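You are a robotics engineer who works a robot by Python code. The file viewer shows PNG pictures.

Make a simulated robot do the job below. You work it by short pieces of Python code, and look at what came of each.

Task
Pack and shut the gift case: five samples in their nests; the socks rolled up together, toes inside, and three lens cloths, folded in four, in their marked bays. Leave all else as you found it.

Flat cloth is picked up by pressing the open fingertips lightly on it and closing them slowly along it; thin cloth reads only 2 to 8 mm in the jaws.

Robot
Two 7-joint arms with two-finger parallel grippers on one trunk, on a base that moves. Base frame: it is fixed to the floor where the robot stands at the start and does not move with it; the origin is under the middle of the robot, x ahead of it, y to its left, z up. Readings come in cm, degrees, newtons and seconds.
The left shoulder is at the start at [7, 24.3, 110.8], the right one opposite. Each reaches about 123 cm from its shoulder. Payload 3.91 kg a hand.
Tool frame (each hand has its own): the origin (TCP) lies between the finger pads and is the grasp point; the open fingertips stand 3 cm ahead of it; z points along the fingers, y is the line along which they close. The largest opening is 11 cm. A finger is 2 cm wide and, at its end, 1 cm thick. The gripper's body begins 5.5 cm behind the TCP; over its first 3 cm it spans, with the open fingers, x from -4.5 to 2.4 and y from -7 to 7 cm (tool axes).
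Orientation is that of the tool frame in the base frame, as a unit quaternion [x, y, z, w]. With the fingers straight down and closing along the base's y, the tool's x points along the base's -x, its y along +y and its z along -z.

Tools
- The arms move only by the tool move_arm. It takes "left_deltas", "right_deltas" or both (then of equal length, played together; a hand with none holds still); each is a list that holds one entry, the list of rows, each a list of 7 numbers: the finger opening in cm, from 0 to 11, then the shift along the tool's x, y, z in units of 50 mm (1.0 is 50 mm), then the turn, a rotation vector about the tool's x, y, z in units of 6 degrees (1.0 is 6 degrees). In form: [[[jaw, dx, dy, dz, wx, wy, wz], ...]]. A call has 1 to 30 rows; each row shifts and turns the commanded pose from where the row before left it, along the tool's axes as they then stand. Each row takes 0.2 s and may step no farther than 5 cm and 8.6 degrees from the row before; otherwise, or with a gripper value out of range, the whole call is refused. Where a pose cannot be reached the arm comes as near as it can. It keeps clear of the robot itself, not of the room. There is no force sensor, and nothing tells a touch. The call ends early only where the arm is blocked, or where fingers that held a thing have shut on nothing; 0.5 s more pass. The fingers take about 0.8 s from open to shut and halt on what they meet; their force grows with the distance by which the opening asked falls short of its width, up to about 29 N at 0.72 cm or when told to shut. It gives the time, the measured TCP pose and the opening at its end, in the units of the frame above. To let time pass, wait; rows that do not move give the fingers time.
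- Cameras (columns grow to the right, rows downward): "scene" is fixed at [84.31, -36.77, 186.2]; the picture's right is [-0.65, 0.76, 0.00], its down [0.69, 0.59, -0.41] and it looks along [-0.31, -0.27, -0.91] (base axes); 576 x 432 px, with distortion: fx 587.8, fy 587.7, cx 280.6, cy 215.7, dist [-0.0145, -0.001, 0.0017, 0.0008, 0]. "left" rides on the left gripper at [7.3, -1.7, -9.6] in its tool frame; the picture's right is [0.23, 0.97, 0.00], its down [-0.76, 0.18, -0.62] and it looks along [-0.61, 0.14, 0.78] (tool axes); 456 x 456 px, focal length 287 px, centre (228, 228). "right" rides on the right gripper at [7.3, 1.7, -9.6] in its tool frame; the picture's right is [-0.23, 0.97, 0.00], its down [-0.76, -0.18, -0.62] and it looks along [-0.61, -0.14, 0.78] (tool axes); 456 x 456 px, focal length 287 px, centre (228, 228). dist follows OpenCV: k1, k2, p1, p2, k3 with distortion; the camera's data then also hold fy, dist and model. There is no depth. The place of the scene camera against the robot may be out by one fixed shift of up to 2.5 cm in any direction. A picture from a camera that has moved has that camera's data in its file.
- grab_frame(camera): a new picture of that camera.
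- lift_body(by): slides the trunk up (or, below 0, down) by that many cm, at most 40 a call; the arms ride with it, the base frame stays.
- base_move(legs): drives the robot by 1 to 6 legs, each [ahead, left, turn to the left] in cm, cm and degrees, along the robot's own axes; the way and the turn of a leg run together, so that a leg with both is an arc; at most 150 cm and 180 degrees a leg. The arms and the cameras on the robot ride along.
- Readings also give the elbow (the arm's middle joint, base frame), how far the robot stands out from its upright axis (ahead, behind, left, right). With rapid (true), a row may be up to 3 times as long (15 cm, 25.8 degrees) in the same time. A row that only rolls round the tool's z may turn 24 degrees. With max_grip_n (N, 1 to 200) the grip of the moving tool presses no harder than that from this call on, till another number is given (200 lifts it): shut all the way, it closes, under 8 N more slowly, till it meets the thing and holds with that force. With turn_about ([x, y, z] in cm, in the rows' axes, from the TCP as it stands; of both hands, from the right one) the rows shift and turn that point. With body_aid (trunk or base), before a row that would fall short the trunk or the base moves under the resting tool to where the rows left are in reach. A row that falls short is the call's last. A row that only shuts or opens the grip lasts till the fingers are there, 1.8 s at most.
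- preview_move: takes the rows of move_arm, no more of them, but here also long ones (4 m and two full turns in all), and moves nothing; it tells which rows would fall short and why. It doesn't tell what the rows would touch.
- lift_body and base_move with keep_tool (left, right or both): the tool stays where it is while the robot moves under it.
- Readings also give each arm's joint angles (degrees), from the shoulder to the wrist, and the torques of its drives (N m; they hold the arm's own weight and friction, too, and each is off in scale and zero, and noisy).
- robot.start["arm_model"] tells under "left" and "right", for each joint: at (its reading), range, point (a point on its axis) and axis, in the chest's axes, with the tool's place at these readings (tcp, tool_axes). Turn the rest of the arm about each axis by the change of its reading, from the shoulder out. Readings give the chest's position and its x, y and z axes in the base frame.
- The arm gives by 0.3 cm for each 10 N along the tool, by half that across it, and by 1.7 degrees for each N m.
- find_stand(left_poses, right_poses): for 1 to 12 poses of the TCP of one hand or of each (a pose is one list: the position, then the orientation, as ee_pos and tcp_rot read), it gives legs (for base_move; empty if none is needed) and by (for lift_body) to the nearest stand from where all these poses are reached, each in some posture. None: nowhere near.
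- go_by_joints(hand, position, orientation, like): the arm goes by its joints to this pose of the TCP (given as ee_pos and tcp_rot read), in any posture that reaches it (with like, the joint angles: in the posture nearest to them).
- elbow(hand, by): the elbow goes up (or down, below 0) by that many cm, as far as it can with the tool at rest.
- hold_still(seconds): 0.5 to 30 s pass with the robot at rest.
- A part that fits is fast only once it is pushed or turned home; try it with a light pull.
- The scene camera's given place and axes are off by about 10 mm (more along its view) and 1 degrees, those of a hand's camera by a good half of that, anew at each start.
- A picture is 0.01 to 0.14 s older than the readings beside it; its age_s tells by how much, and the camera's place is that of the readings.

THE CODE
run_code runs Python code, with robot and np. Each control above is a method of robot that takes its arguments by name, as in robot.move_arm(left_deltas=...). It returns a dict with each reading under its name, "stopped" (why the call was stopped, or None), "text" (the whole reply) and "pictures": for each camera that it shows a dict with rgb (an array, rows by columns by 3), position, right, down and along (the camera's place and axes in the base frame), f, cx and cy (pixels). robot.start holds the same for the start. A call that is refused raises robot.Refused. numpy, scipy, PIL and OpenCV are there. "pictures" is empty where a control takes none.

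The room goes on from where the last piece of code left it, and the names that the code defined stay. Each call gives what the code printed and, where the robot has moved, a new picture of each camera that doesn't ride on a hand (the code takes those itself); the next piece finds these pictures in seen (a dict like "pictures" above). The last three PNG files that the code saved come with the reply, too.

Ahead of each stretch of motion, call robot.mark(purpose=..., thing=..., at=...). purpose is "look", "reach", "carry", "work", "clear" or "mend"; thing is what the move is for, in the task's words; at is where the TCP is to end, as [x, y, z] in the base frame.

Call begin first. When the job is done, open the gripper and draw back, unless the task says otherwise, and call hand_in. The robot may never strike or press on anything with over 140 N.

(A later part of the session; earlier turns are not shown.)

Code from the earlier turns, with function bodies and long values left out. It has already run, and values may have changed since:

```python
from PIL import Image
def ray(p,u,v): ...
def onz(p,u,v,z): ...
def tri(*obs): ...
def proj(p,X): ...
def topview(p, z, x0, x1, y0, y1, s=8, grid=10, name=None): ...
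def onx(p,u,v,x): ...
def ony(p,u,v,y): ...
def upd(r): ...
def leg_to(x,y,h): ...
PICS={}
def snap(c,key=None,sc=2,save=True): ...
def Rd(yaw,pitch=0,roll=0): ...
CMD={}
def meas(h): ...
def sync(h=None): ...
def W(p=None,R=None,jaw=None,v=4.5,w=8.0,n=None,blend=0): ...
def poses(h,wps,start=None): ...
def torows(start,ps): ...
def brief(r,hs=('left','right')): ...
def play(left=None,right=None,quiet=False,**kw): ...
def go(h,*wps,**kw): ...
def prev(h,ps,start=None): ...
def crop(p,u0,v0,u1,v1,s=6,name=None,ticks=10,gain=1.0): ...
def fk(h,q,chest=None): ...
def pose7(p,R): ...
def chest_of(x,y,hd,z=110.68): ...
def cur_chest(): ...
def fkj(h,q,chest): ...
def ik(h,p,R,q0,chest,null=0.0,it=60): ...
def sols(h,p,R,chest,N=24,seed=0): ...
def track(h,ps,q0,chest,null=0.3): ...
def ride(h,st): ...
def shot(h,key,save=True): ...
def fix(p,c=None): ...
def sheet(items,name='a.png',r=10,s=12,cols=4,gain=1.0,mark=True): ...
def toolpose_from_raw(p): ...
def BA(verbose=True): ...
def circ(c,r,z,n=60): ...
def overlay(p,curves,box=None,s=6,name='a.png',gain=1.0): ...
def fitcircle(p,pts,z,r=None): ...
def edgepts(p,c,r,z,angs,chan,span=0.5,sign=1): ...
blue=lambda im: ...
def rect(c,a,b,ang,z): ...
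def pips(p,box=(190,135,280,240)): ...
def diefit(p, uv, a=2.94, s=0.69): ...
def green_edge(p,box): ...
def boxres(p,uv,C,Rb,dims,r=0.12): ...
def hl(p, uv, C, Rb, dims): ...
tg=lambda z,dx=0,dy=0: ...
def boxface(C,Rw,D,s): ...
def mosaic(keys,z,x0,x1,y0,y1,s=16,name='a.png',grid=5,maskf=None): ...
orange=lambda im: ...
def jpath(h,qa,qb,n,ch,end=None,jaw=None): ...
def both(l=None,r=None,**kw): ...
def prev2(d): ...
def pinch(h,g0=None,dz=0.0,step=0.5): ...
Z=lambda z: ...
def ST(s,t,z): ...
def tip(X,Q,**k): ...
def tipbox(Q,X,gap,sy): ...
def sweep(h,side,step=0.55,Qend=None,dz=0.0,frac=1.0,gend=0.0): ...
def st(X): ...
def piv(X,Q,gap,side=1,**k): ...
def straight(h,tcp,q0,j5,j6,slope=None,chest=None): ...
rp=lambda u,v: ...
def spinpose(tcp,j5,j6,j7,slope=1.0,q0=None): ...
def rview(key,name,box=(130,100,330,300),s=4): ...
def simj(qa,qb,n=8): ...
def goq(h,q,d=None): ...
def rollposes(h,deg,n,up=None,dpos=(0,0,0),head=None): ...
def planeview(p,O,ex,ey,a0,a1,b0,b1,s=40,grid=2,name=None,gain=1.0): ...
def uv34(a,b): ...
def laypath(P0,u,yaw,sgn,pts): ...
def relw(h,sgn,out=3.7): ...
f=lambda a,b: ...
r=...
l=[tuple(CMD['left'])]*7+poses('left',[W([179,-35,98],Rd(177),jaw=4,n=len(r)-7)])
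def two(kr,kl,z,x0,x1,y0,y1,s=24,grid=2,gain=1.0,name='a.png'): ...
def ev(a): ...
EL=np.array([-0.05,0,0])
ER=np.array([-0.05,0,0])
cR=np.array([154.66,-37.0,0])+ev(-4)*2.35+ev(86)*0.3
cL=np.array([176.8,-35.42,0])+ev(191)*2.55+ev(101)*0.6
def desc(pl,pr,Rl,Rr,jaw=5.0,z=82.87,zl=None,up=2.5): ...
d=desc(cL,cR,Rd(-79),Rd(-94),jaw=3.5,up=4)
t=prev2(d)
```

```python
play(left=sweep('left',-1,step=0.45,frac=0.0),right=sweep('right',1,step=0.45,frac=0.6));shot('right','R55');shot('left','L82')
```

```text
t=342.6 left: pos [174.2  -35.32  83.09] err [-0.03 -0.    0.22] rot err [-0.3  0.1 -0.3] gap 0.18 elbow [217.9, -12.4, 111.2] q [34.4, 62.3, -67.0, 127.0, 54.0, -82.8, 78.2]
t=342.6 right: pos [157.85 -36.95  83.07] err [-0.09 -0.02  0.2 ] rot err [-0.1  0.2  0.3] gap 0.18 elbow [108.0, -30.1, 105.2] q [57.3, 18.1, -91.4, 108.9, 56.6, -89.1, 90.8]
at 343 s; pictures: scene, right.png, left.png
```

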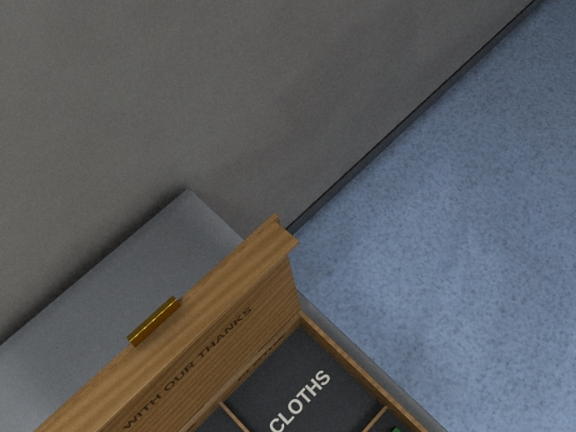

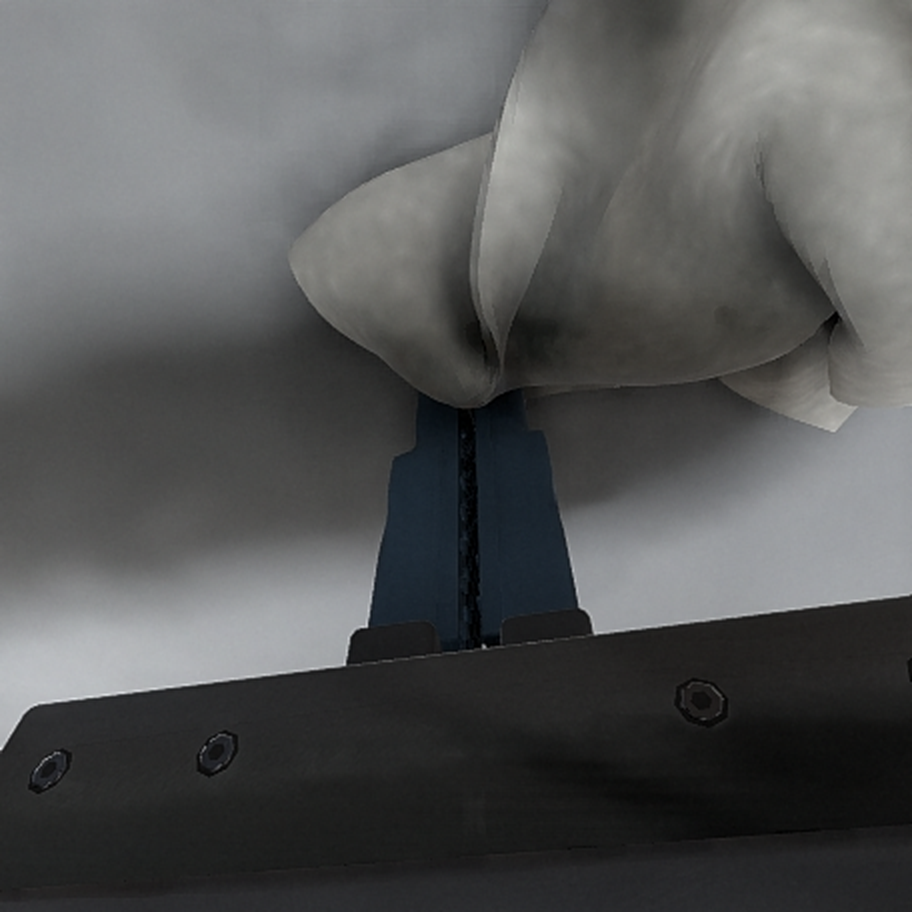

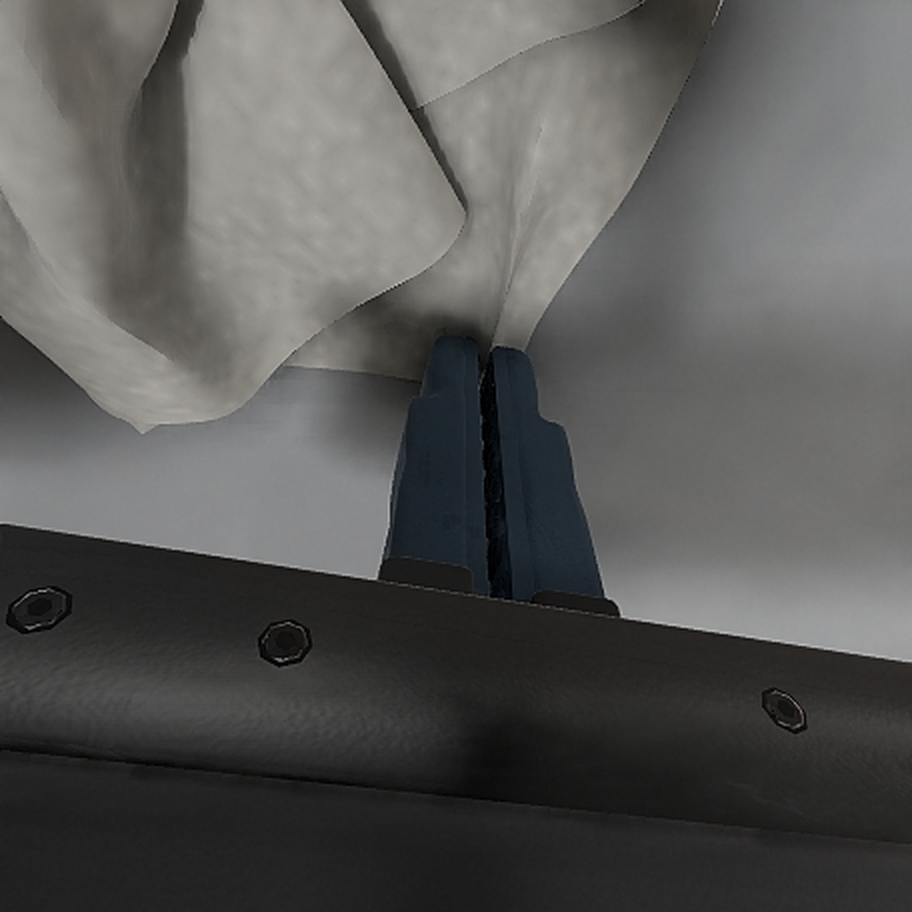

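```python
def pairw(c,ang,sep,yl,yr,pitch=0,tilt=0,**k):
    """fingertips sep apart about c along heading ang (toward the left hand); closing along that line"""
    e=ev(ang);c=np.array(c,float)
    return tip(c+e*sep/2,Rd(yl,pitch,tilt),**k),tip(c-e*sep/2,Rd(yr,pitch,-tilt),**k)
def pairgo(ws,check=True,**kw):
    d=both([w[0] for w in ws],[w[1] for w in ws]);t=prev2(d)
    if 'short' in t: print(t);return None
    return play(**d,**kw)
c0=(CMD['left'][0]+CMD['right'][0])/2-Z(3);print(c0,CMD['left'][0]-CMD['right'][0])
ws=[pairw(c0+[0,-0.5,4],5,16.4,-81,-92,0,2,v=2,blend=2),
    pairw([163,-38,104],0,16.5,-90,-92,0,7,v=3.5,blend=6),
    pairw([131,-34,107.5],-3,16.5,-93,-93,0,7,v=3.5)]
robot.mark(purpose='mend',thing='white lens cloth',at=[122,-60,83.5])
pairgo(ws);shot('right','R56');shot('left','L83')
```

```text
[166.08772423 -36.12146663  79.87      ] [16.2892821  1.60776    0.       ]
t=347.4 left: pos [139.25 -34.55 110.36] err [-0.35 -0.1  -0.12] rot err [-0.3 -0.1 -0.2] gap 0.18 elbow [189.9, -40.4, 117.6] q [70.1, 26.4, -75.4, 127.6, 77.1, -98.3, 99.2]
t=347.4 right: pos [122.17 -33.45 110.56] err [-0.23  0.1   0.08] rot err [ 0.1 -0.1  0. ] gap 0.18 elbow [76.4, -9.0, 123.6] q [65.6, 62.8, -68.0, 136.7, 84.5, -91.5, 69.5]
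at 348 s; pictures: scene, right.png, left.png
```

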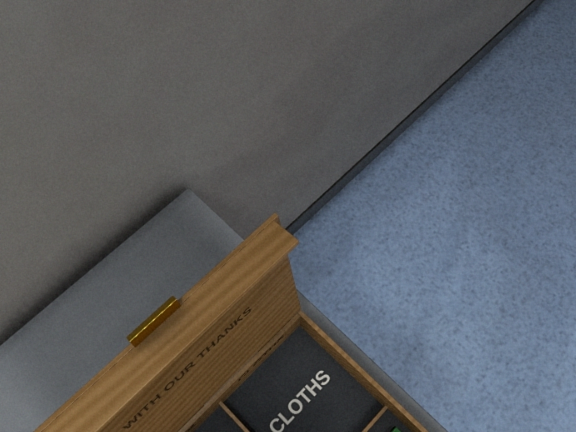

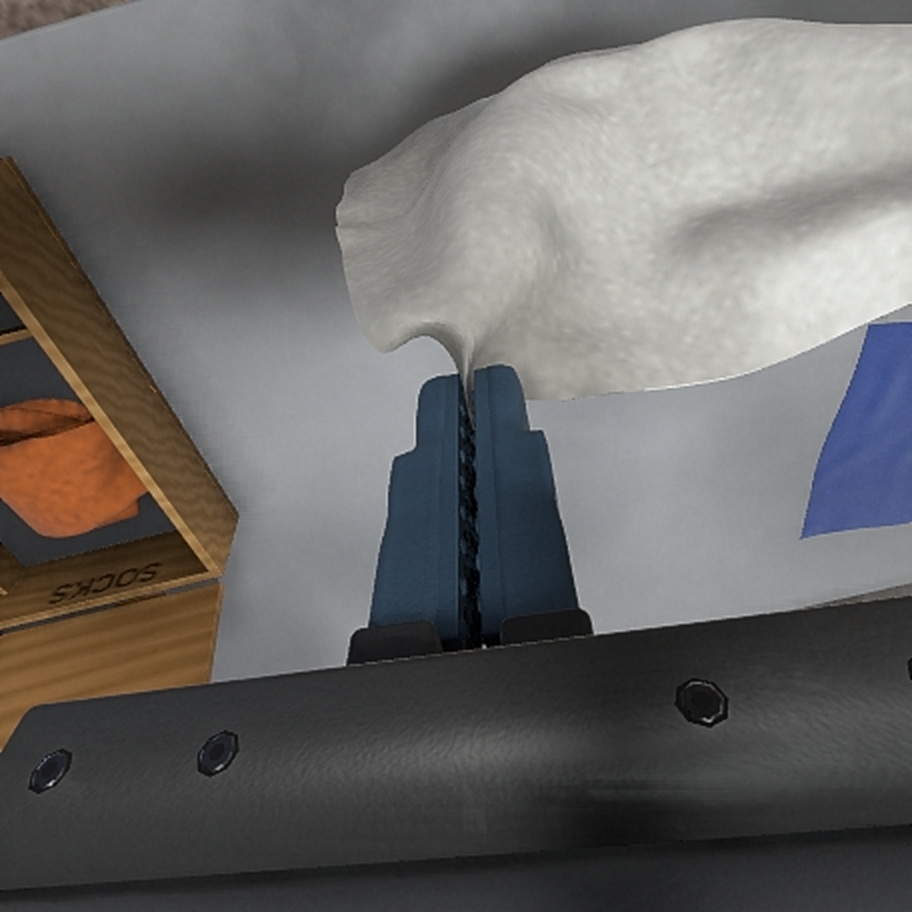

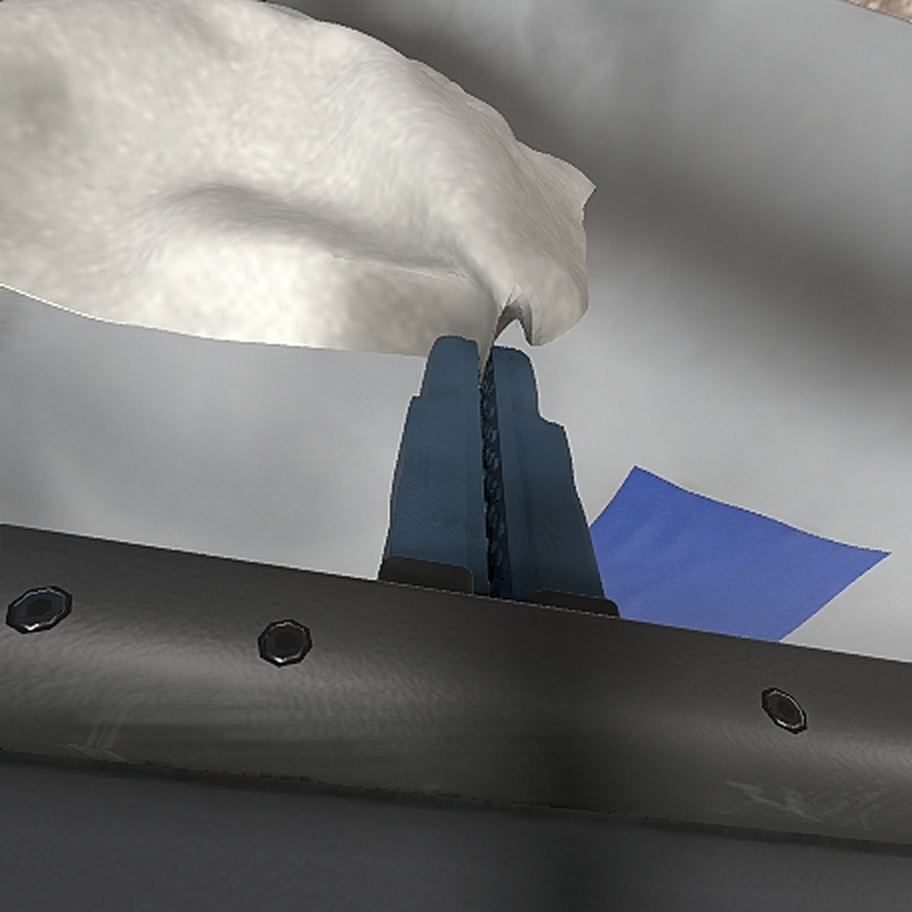

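```python
for k,pts in (('R56',((530,400),(650,393),(745,378),(830,340),(911,305))),('L83',((430,355),(300,346),(200,336),(100,321),(50,303),(1,287)))):
    for yy in (-34.5,-33.5):
        print(k,yy,[ony(PICS[k],u_/2,v_/2,yy)[[0,2]].round(1).tolist() for u_,v_ in pts])
```

```text
R56 -34.5 [[124.1, 106.6], [127.0, 107.9], [129.1, 108.4], [131.5, 107.9], [133.8, 107.5]]
R56 -33.5 [[124.0, 108.1], [126.5, 109.2], [128.4, 109.7], [130.5, 109.3], [132.6, 108.9]]
L83 -34.5 [[137.7, 106.8], [134.6, 107.8], [132.4, 108.4], [130.2, 108.7], [128.8, 108.4], [127.5, 108.1]]
L83 -33.5 [[137.8, 108.7], [135.2, 109.5], [133.3, 110.0], [131.4, 110.2], [130.2, 110.0], [129.1, 109.8]]
at 348 s; pictures: none, as the robot has not moved
```

```python
ws=[pairw([130.8,-40,101],-3,17.0,-93,-93,0,7,v=3.2,blend=4),
    pairw([130.2,-52,88],-3,17.2,-93,-93,0,4,v=3.2,blend=4),
    pairw([129.7,-60.5,81.8],-3,17.2,-93,-93,0,1,v=2.5,blend=1.5),
    pairw([129.6,-62.5,80.15],-3,17.2,-93,-93,0,0,v=1.5)]
r=pairgo(ws);shot('right','R57');shot('left','L84')
```

```text
t=352.2 left: pos [138.08 -63.05  83.07] err [-0.11 -0.1  -0.08] rot err [-0.4 -0.1 -0.2] gap 0.18 elbow [182.4, -39.6, 110.8] q [63.7, 18.0, -84.5, 79.8, 65.1, -82.8, 64.4]
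t=352.2 right: pos [120.95 -62.04  83.28] err [-0.06  0.01  0.13] rot err [-0.2  0.  -0.1] gap 0.18 elbow [90.1, -22.8, 112.5] q [60.2, 39.7, -79.0, 88.3, 67.0, -80.5, 46.2]
at 352 s; pictures: scene, right.png, left.png
```

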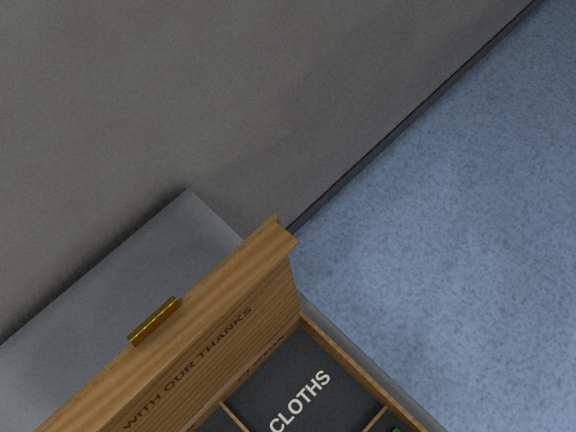

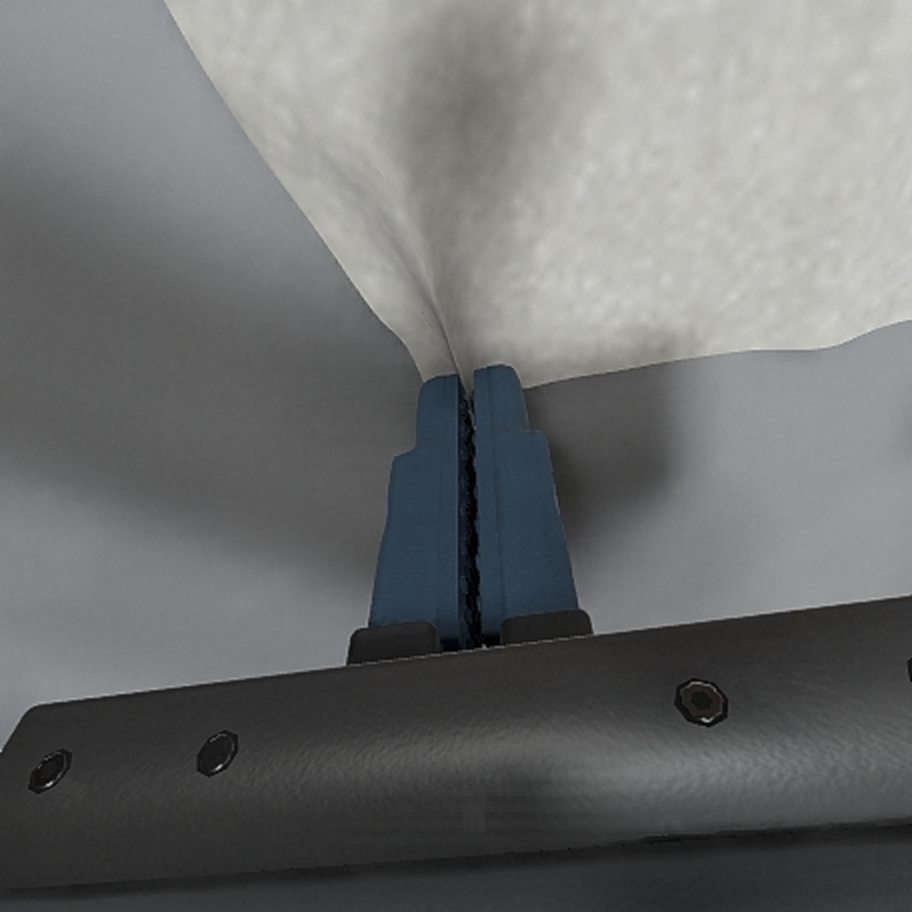

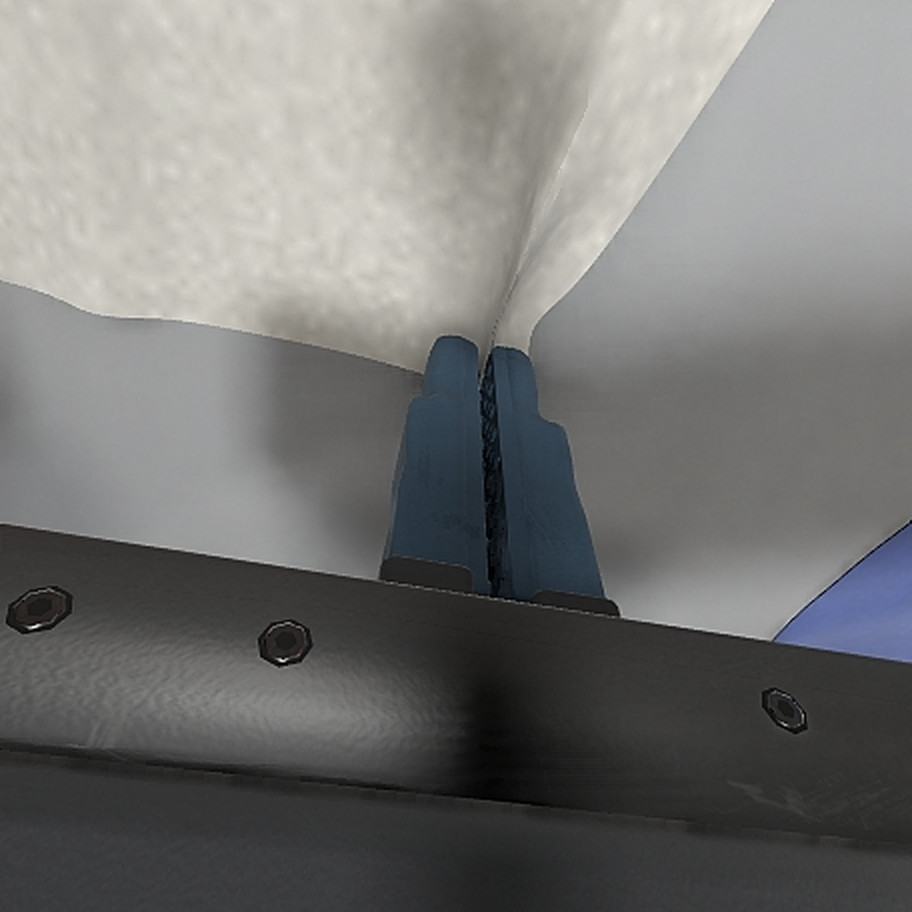

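```python
def unpinch(h,side,g=3.7,z=82.92,frac=1.0,n=4):
    p,q,j=CMD[h];p=p.copy();p[2]=z;y=q.apply([0,side,0]);y[2]=0
    out=[(p,q,j)]
    for k in range(1,n+1):
        gg=1.25+(g-1.25)*(k-1)/(n-1);out.append((p-y*frac*(gg-0.2)/2,q,gg))
    return out+[out[-1]]
l=unpinch('left',-1,z=83.0);r=unpinch('right',1,z=82.88)
Rq=Rd(-93)
l+=poses('left',[W(l[-1][0]+Z(5),n=2,blend=3),W([130.5,-57.5,98],Rq,jaw=5,n=5)],start=l[-1])
r+=poses('right',[W(r[-1][0]+[0,1,5],n=2,blend=3),W([122,-46,94],n=3,blend=5),W([130.5,-38,98],Rq,jaw=5,n=3)],start=r[-1])
l=l[:8]+[l[7]]*0+poses('left',[W([137,-61,94],n=3,blend=3),W([130.5,-57.5,98],Rq,jaw=5,n=3)],start=l[7])
d=dict(left=l,right=r);t=prev2(d);print(t,len(l),len(r))
if 'short' not in t:
    robot.mark(purpose='reach',thing='white lens cloth',at=[130.5,-40.5,83])
    play(**d);shot('right','R58');shot('left','L85');two('R58','L85',80.1,110,150,-68,-32,s=15,grid=2)
```

```text
every row is in reach 14 14
Traceback (most recent call last):
  File "code140", line 15, in <module>
    play(**d);shot('right','R58');shot('left','L85');two('R58','L85',80.1,110,150,-68,-32,s=15,grid=2)
    ~~~~^^^^^
  File "code7", line 65, in play
    r=upd(robot.move_arm(**args,**kw))
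          ~~~~~~~~~~~~~~^^^^^^^^^^^^^
Refused: row 9 steps farther than a row can; nothing moved
at 352 s; pictures: scene
```

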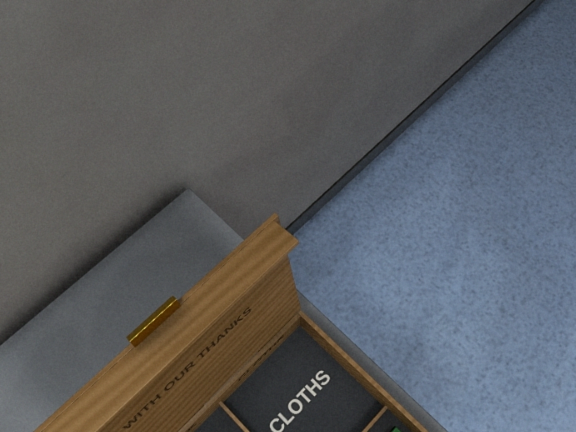

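```python
l=unpinch('left',-1,z=83.0);r=unpinch('right',1,z=82.88)
l+=poses('left',[W(l[-1][0]+Z(5),n=2,blend=3),W([137.5,-61,94],n=4,blend=3),W([130.5,-57.5,98],Rq,jaw=5,n=3)],start=l[-1])
r+=poses('right',[W(r[-1][0]+[0,1,5],n=2,blend=3),W([122,-46,94],n=4,blend=5),W([130.5,-38,98],Rq,jaw=5,n=3)],start=r[-1])
d=dict(left=l,right=r);t=prev2(d);print(t,len(l),len(r))
if 'short' not in t:
    robot.mark(purpose='reach',thing='white lens cloth',at=[130.5,-40.5,83])
    play(**d);shot('right','R58');shot('left','L85');two('R58','L85',80.1,110,150,-68,-32,s=15,grid=2)
```

```text
every row is in reach 15 15
t=356.3 left: pos [130.5  -57.56  97.88] err [ 0.   -0.06 -0.12] rot err [-0.5  0.  -0.2] gap 4.97 elbow [178.69, -42.4, 116.1] q [70.2, 14.3, -81.2, 89.1, 70.1, -93.4, 75.0]
t=356.3 right: pos [130.35 -37.98  98.1 ] err [-0.15  0.02  0.1 ] rot err [-0.2 -0.1 -0. ] gap 4.99 elbow [84.3, -18.1, 115.5] q [60.8, 48.1, -77.3, 128.0, 68.5, -94.0, 75.0]
at 356 s; pictures: scene, right.png, left.png, a.png
```

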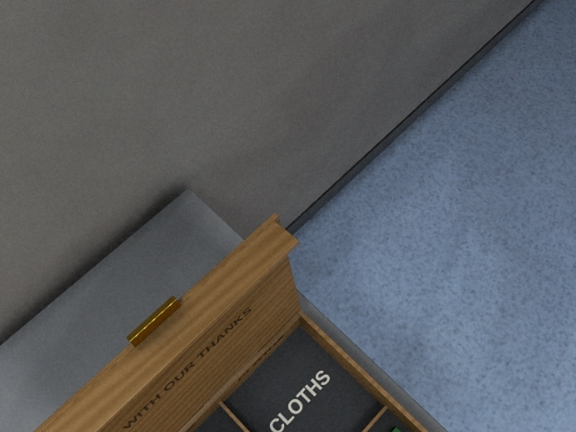

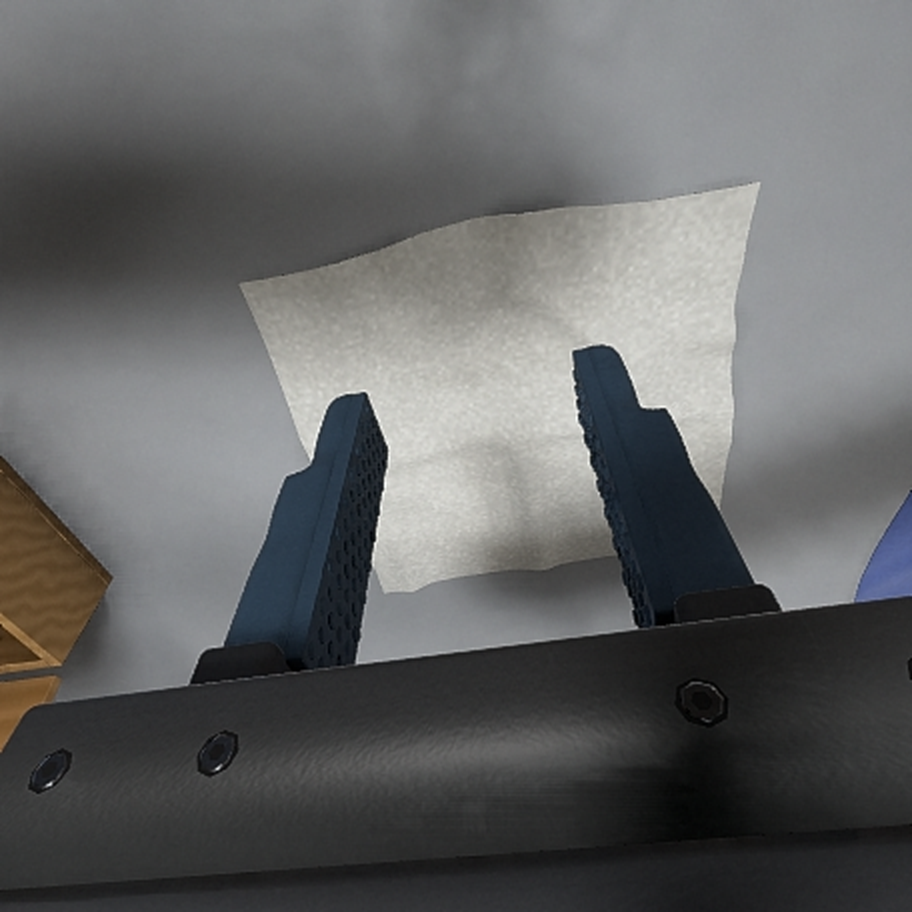

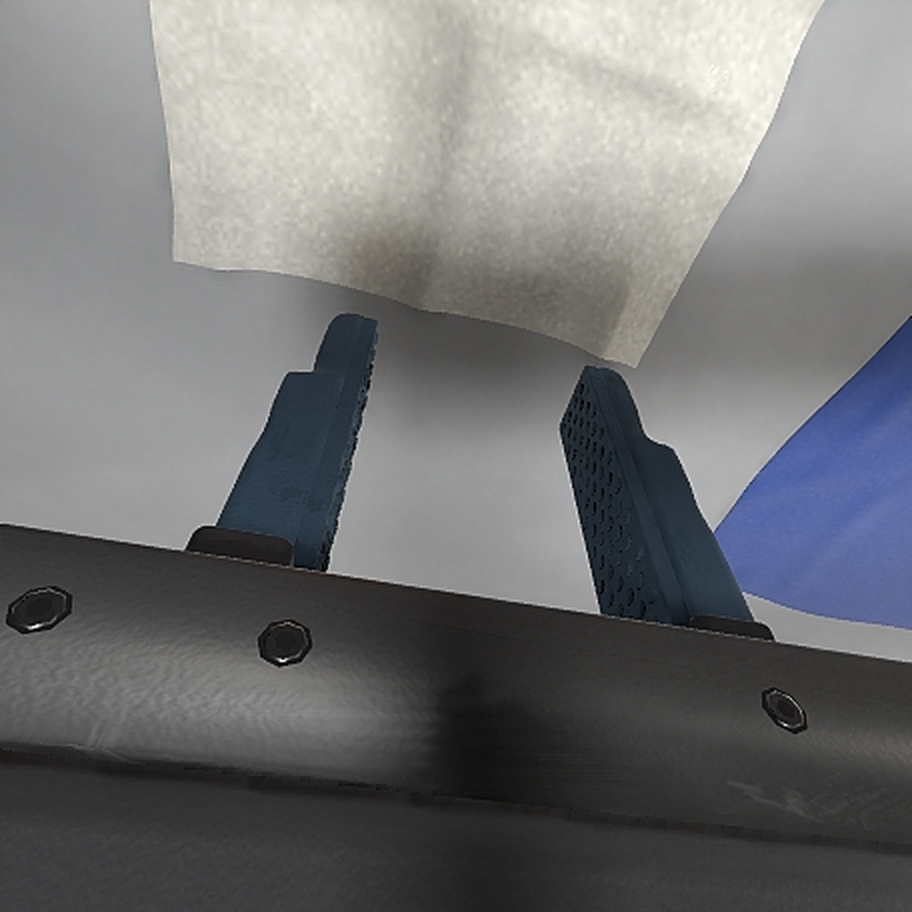

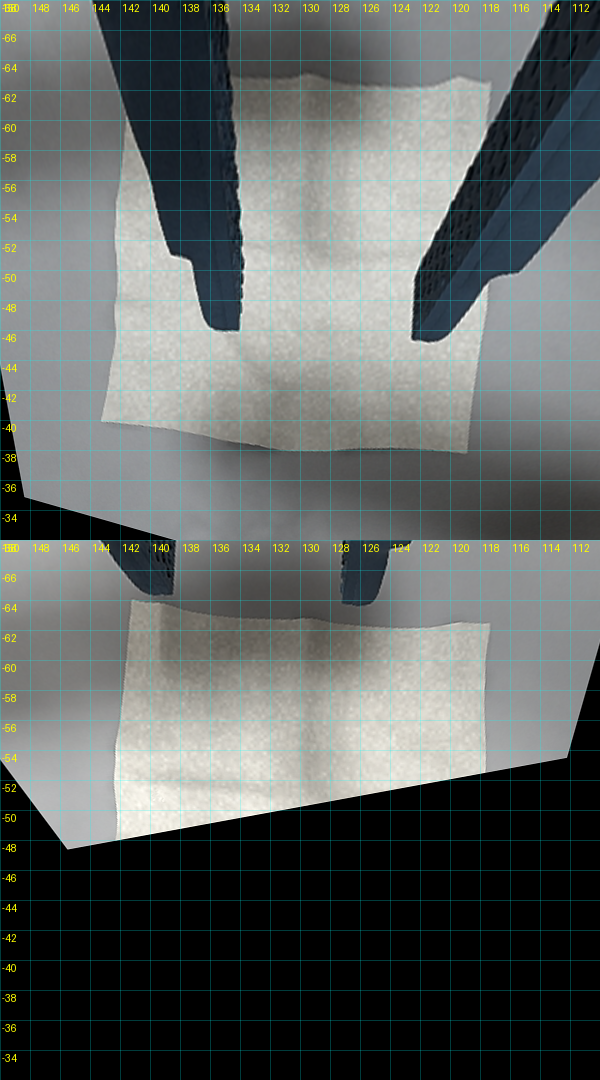

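```python
yw=-94.3
cR=(130.3,-40.4);cL=(128.8,-60.4)
d=desc(cL,cR,Rd(yw),Rd(yw),jaw=4.5,z=82.87,zl=82.95);t=prev2(d);print(t)
if 'short' not in t:
    play(**d)
    play(left=sweep('left',1,step=0.45,frac=0),right=sweep('right',1,step=0.45,frac=0));shot('right','R59');shot('left','L86')
```

```text
every row is in reach
t=358.1 left: pos [128.89 -60.5   83.06] err [ 0.04 -0.1   0.11] rot err [-0.2  0.  -0.1] gap 4.37 elbow [174.7, -40.3, 110.3] q [64.0, 9.9, -85.8, 75.3, 64.8, -83.0, 66.7]
t=358.1 right: pos [130.24 -40.39  83.08] err [-0.11  0.01  0.21] rot err [-0.2 -0.1  0.2] gap 4.37 elbow [86.4, -16.8, 109.7] q [53.2, 45.3, -83.0, 116.7, 57.7, -83.9, 71.1]
t=362.9 left: pos [128.92 -60.51  83.05] err [ 0.07 -0.11  0.1 ] rot err [-0.4 -0.1 -0.1] gap 0.18 elbow [174.7, -40.3, 110.3] q [64.0, 9.8, -85.9, 75.3, 64.6, -83.2, 66.9]
t=362.9 right: pos [130.2  -40.4   83.09] err [-0.15  0.    0.22] rot err [-0.2 -0.1  0.3] gap 0.18 elbow [86.4, -16.8, 109.7] q [53.2, 45.4, -83.0, 116.7, 57.8, -83.9, 71.0]
at 363 s; pictures: scene, right.png, left.png
```

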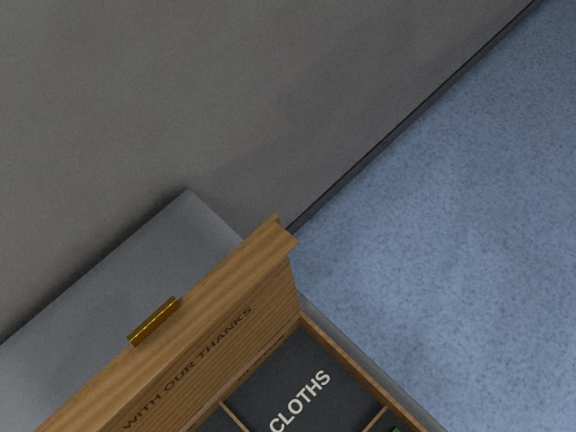

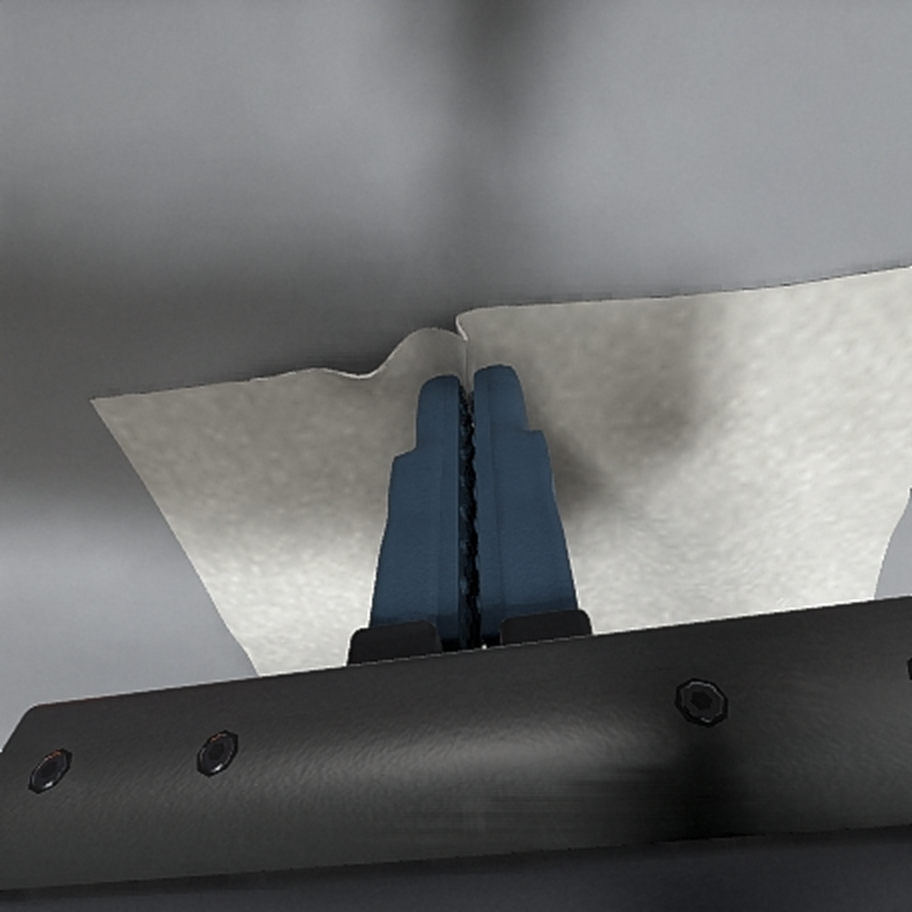

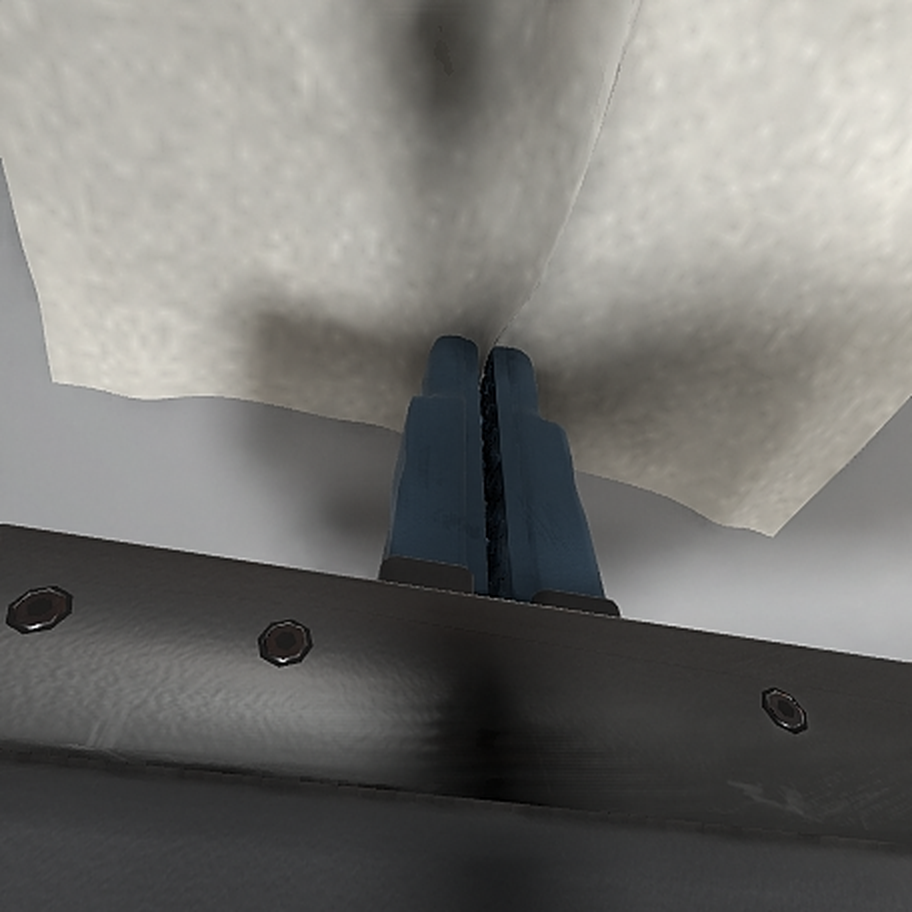

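```python
print(onz(PICS['R59'],45.5,199.5,80.1),onz(PICS['L86'],26,190.5,80.1),onz(PICS['L86'],387,268,80.1))
def foldlay(u,sl,sr,yl,yr,shift=(0,0,0),end=11.5,top=92.6):
    PL0,PR0=CMD['left'][0].copy(),CMD['right'][0].copy();sh=np.array(shift,float);out=[]
    for P0,yaw,sg in((PL0,yl,sl),(PR0,yr,sr)):
        B=np.array([P0[0],P0[1],0.0])
        ws=[tip(B+Z(82),Rd(yaw),v=1.6,blend=.5),tip(B+Z(top)-u*2+sh,Rd(yaw),v=2.8,blend=1.2)]
        for a,z,t,v,b in((1.5,89.6,10,2.0,2),(7,84.2,29,2.4,2),(end,81.15,45,2.2,0)):
            ws.append(tip(B+sh+u*a+Z(z),Rd(yaw,0,sg*t),v=v,w=6.5,blend=b))
        out.append(ws)
    return both(*out)
u=ev(yw+90)
d=foldlay(u,1,1,yw,yw);t=prev2(d);print(t,len(d['left']),d['right'][-1][0])
if 'short' not in t:
    robot.mark(purpose='work',thing='white lens cloth',at=d['right'][-1][0].round(1).tolist())
    play(**d);shot('right','R60');shot('left','L87')
```

```text
[121.07567208 -37.36778746  80.1       ] [118.52866856 -62.24512641  80.1       ] [139.17816605 -64.68145477  80.1       ]
every row is in reach 15 [143.93297815 -41.42130926  83.27132034]
t=367.1 left: pos [142.55 -61.51  83.15] err [ 0.12 -0.09 -0.12] rot err [-0.6 -0.  -0.1] gap 0.18 elbow [194.3, -29.9, 101.9] q [47.2, 30.2, -65.6, 86.7, 86.7, -55.3, 38.7]
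t=367.1 right: pos [143.97 -41.49  83.29] err [ 0.04 -0.07  0.02] rot err [-0.2 -0.2  0.2] gap 0.18 elbow [112.7, -38.2, 120.0] q [77.0, 11.9, -116.4, 99.8, 73.6, -109.2, 94.9]
at 367 s; pictures: scene, right.png, left.png
```

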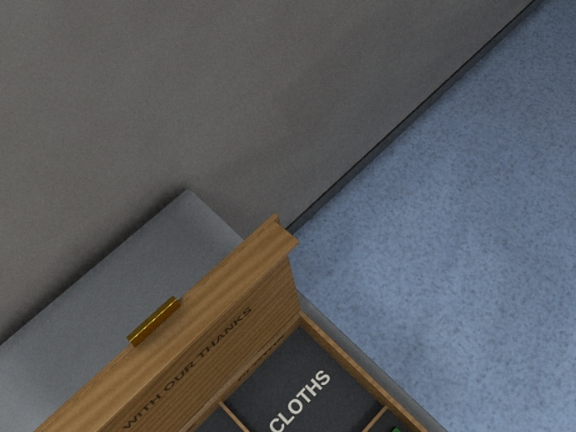

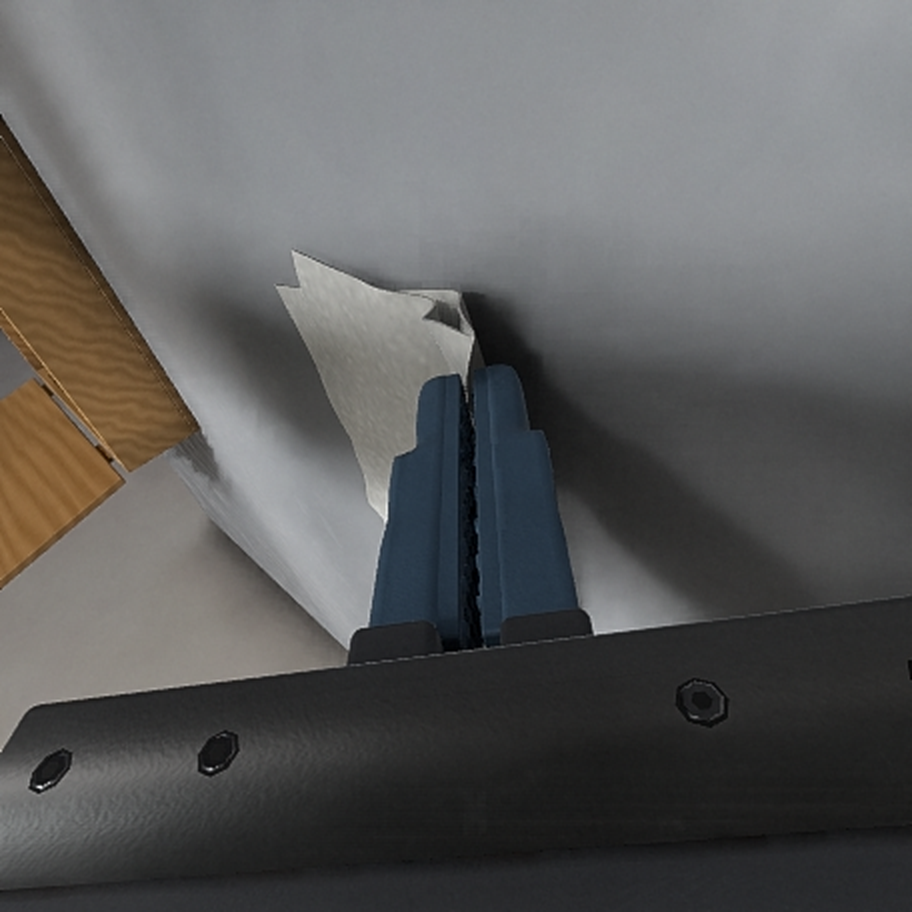

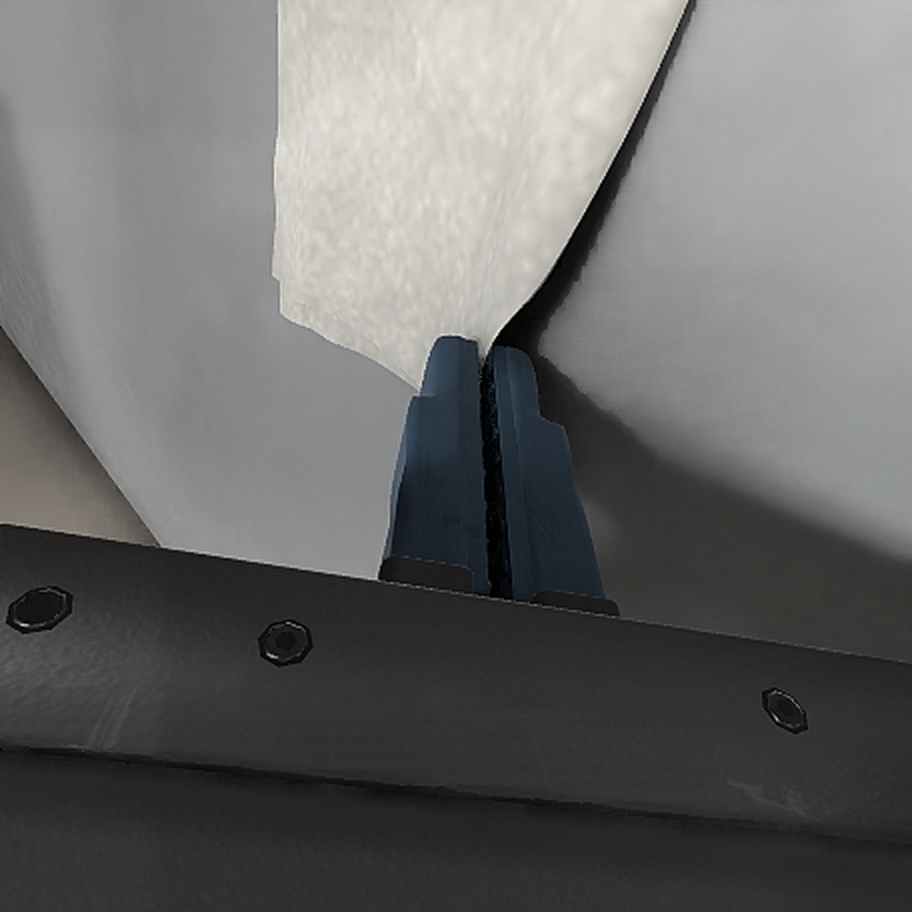

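```python
l,pl2=relw('left',1,out=-3.8);r,pr2=relw('right',1,out=3.8)
l+=[W(pl2+[1,1,6],Rd(yw-3,0,37),n=2,blend=3),W([149,-52,97],Rd(176),jaw=4.5,n=12)]
r+=[W(pr2+[-2,0,6],Rd(yw+3,0,37),n=2,blend=3),W([126,-50,97],Rd(-4),jaw=4.5,n=12)]
d=both(l,r);t=prev2(d);print(t,len(d['left']))
if 'short' not in t:
    robot.mark(purpose='reach',thing='white lens cloth',at=[131,-51,83])
    play(**d);shot('right','R61');shot('left','L88');two('R61','L88',80.15,122,152,-68,-34,s=16,grid=2)
```

```text
every row is in reach 18
t=372.0 left: pos [148.86 -52.05  96.92] err [-0.14 -0.05 -0.08] rot err [-0.1  0.3 -0.1] gap 4.51 elbow [197.1, -37.5, 118.1] q [69.9, 34.7, -84.4, 109.1, 71.7, -89.8, -15.4]
t=372.0 right: pos [125.81 -50.04  97.14] err [-0.19 -0.04  0.14] rot err [-0.1 -0.3  0. ] gap 4.58 elbow [87.0, -25.6, 138.2] q [98.7, 43.0, -120.4, 112.6, 86.1, -64.6, -22.1]
at 372 s; pictures: scene, right.png, left.png, a.png
```

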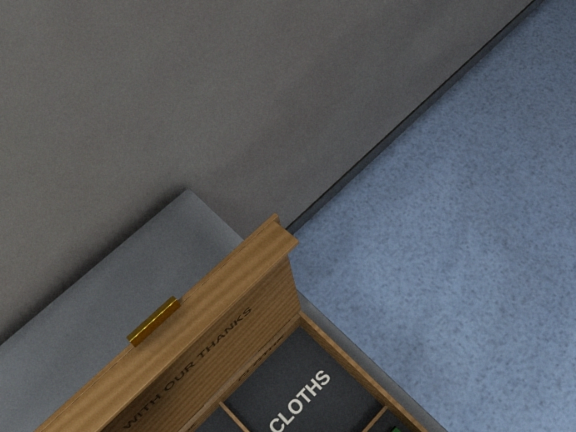

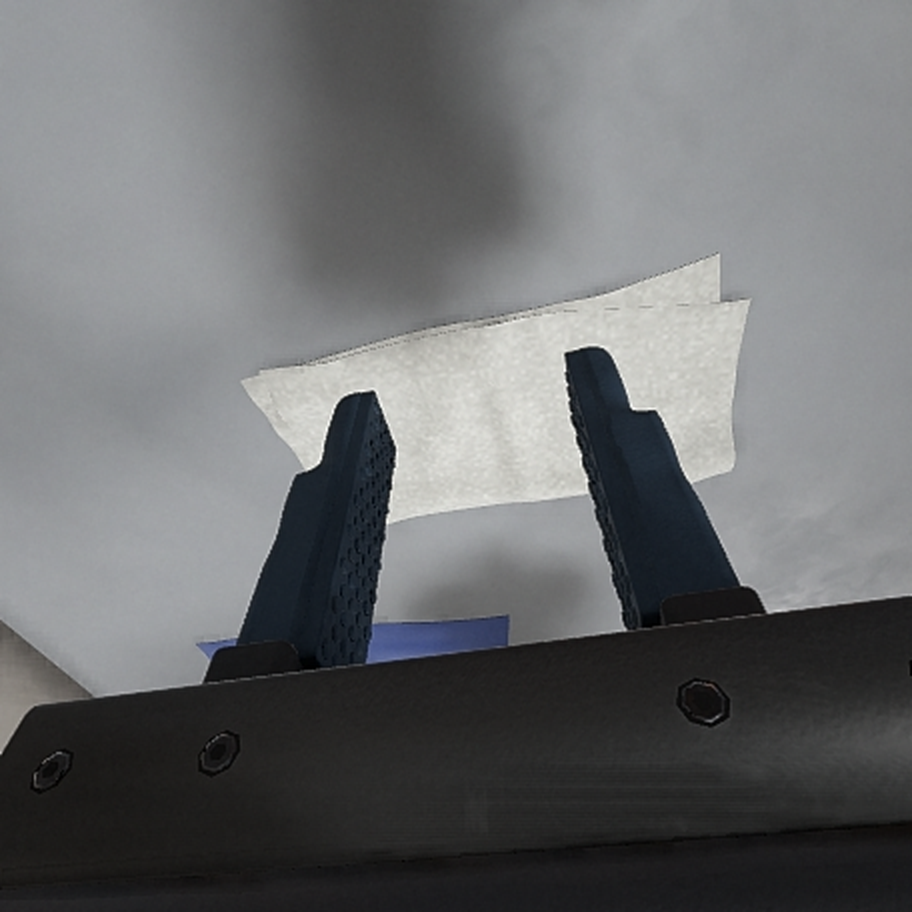

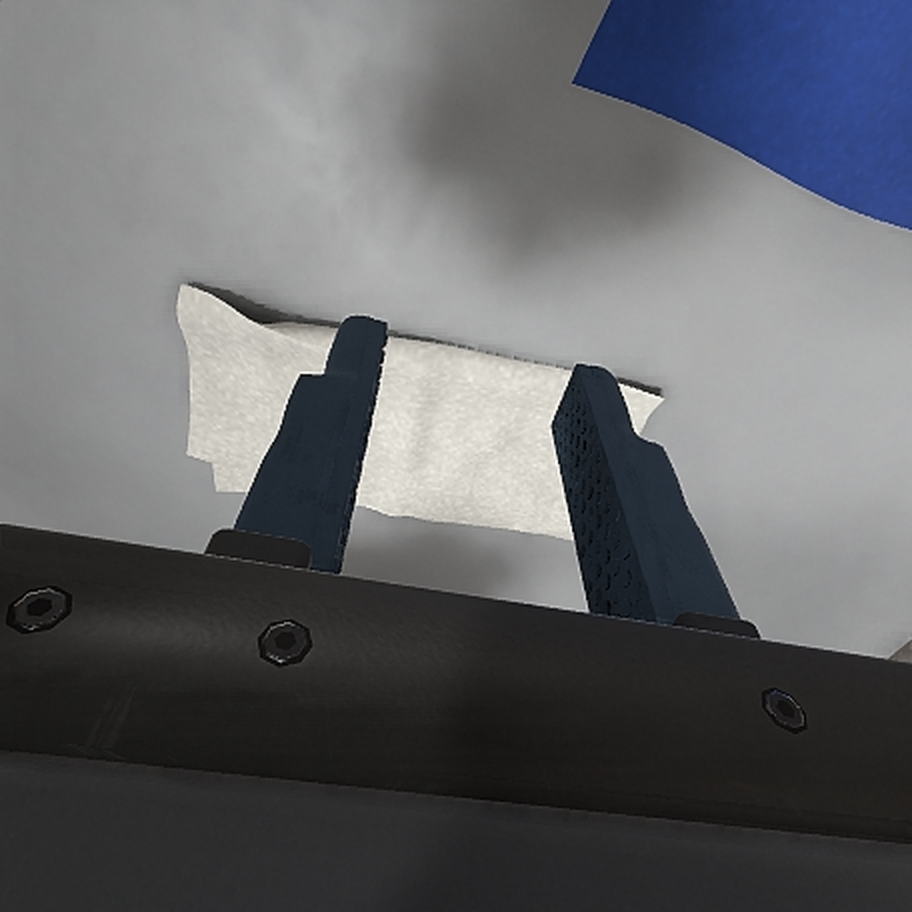

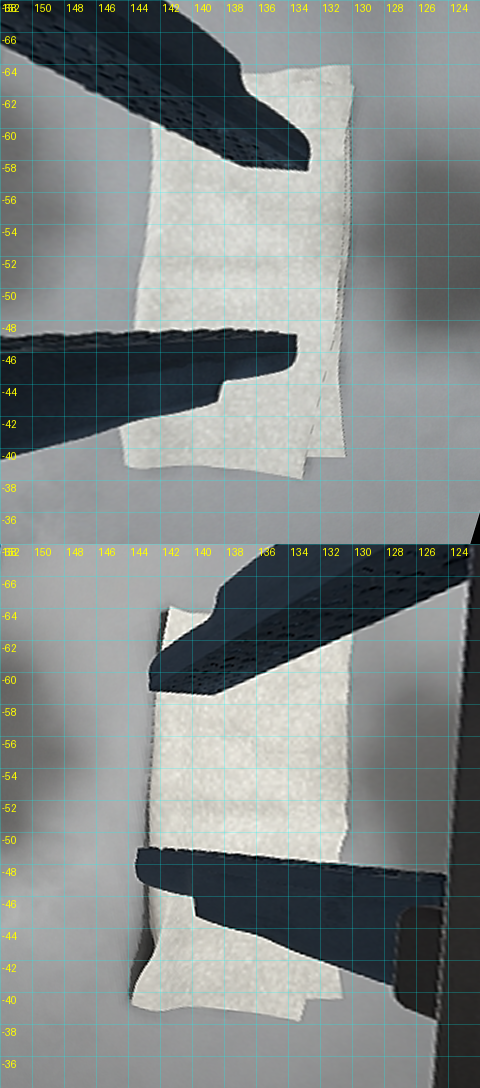

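```python
topview(PICS['R61'],80.05,127,135,-57,-45,s=70,grid=1,name='a.png')
topview(PICS['L88'],80.3,139,147,-57,-45,s=70,grid=1,name='b.png')
```

```text
at 372 s; pictures: a.png, b.png
```

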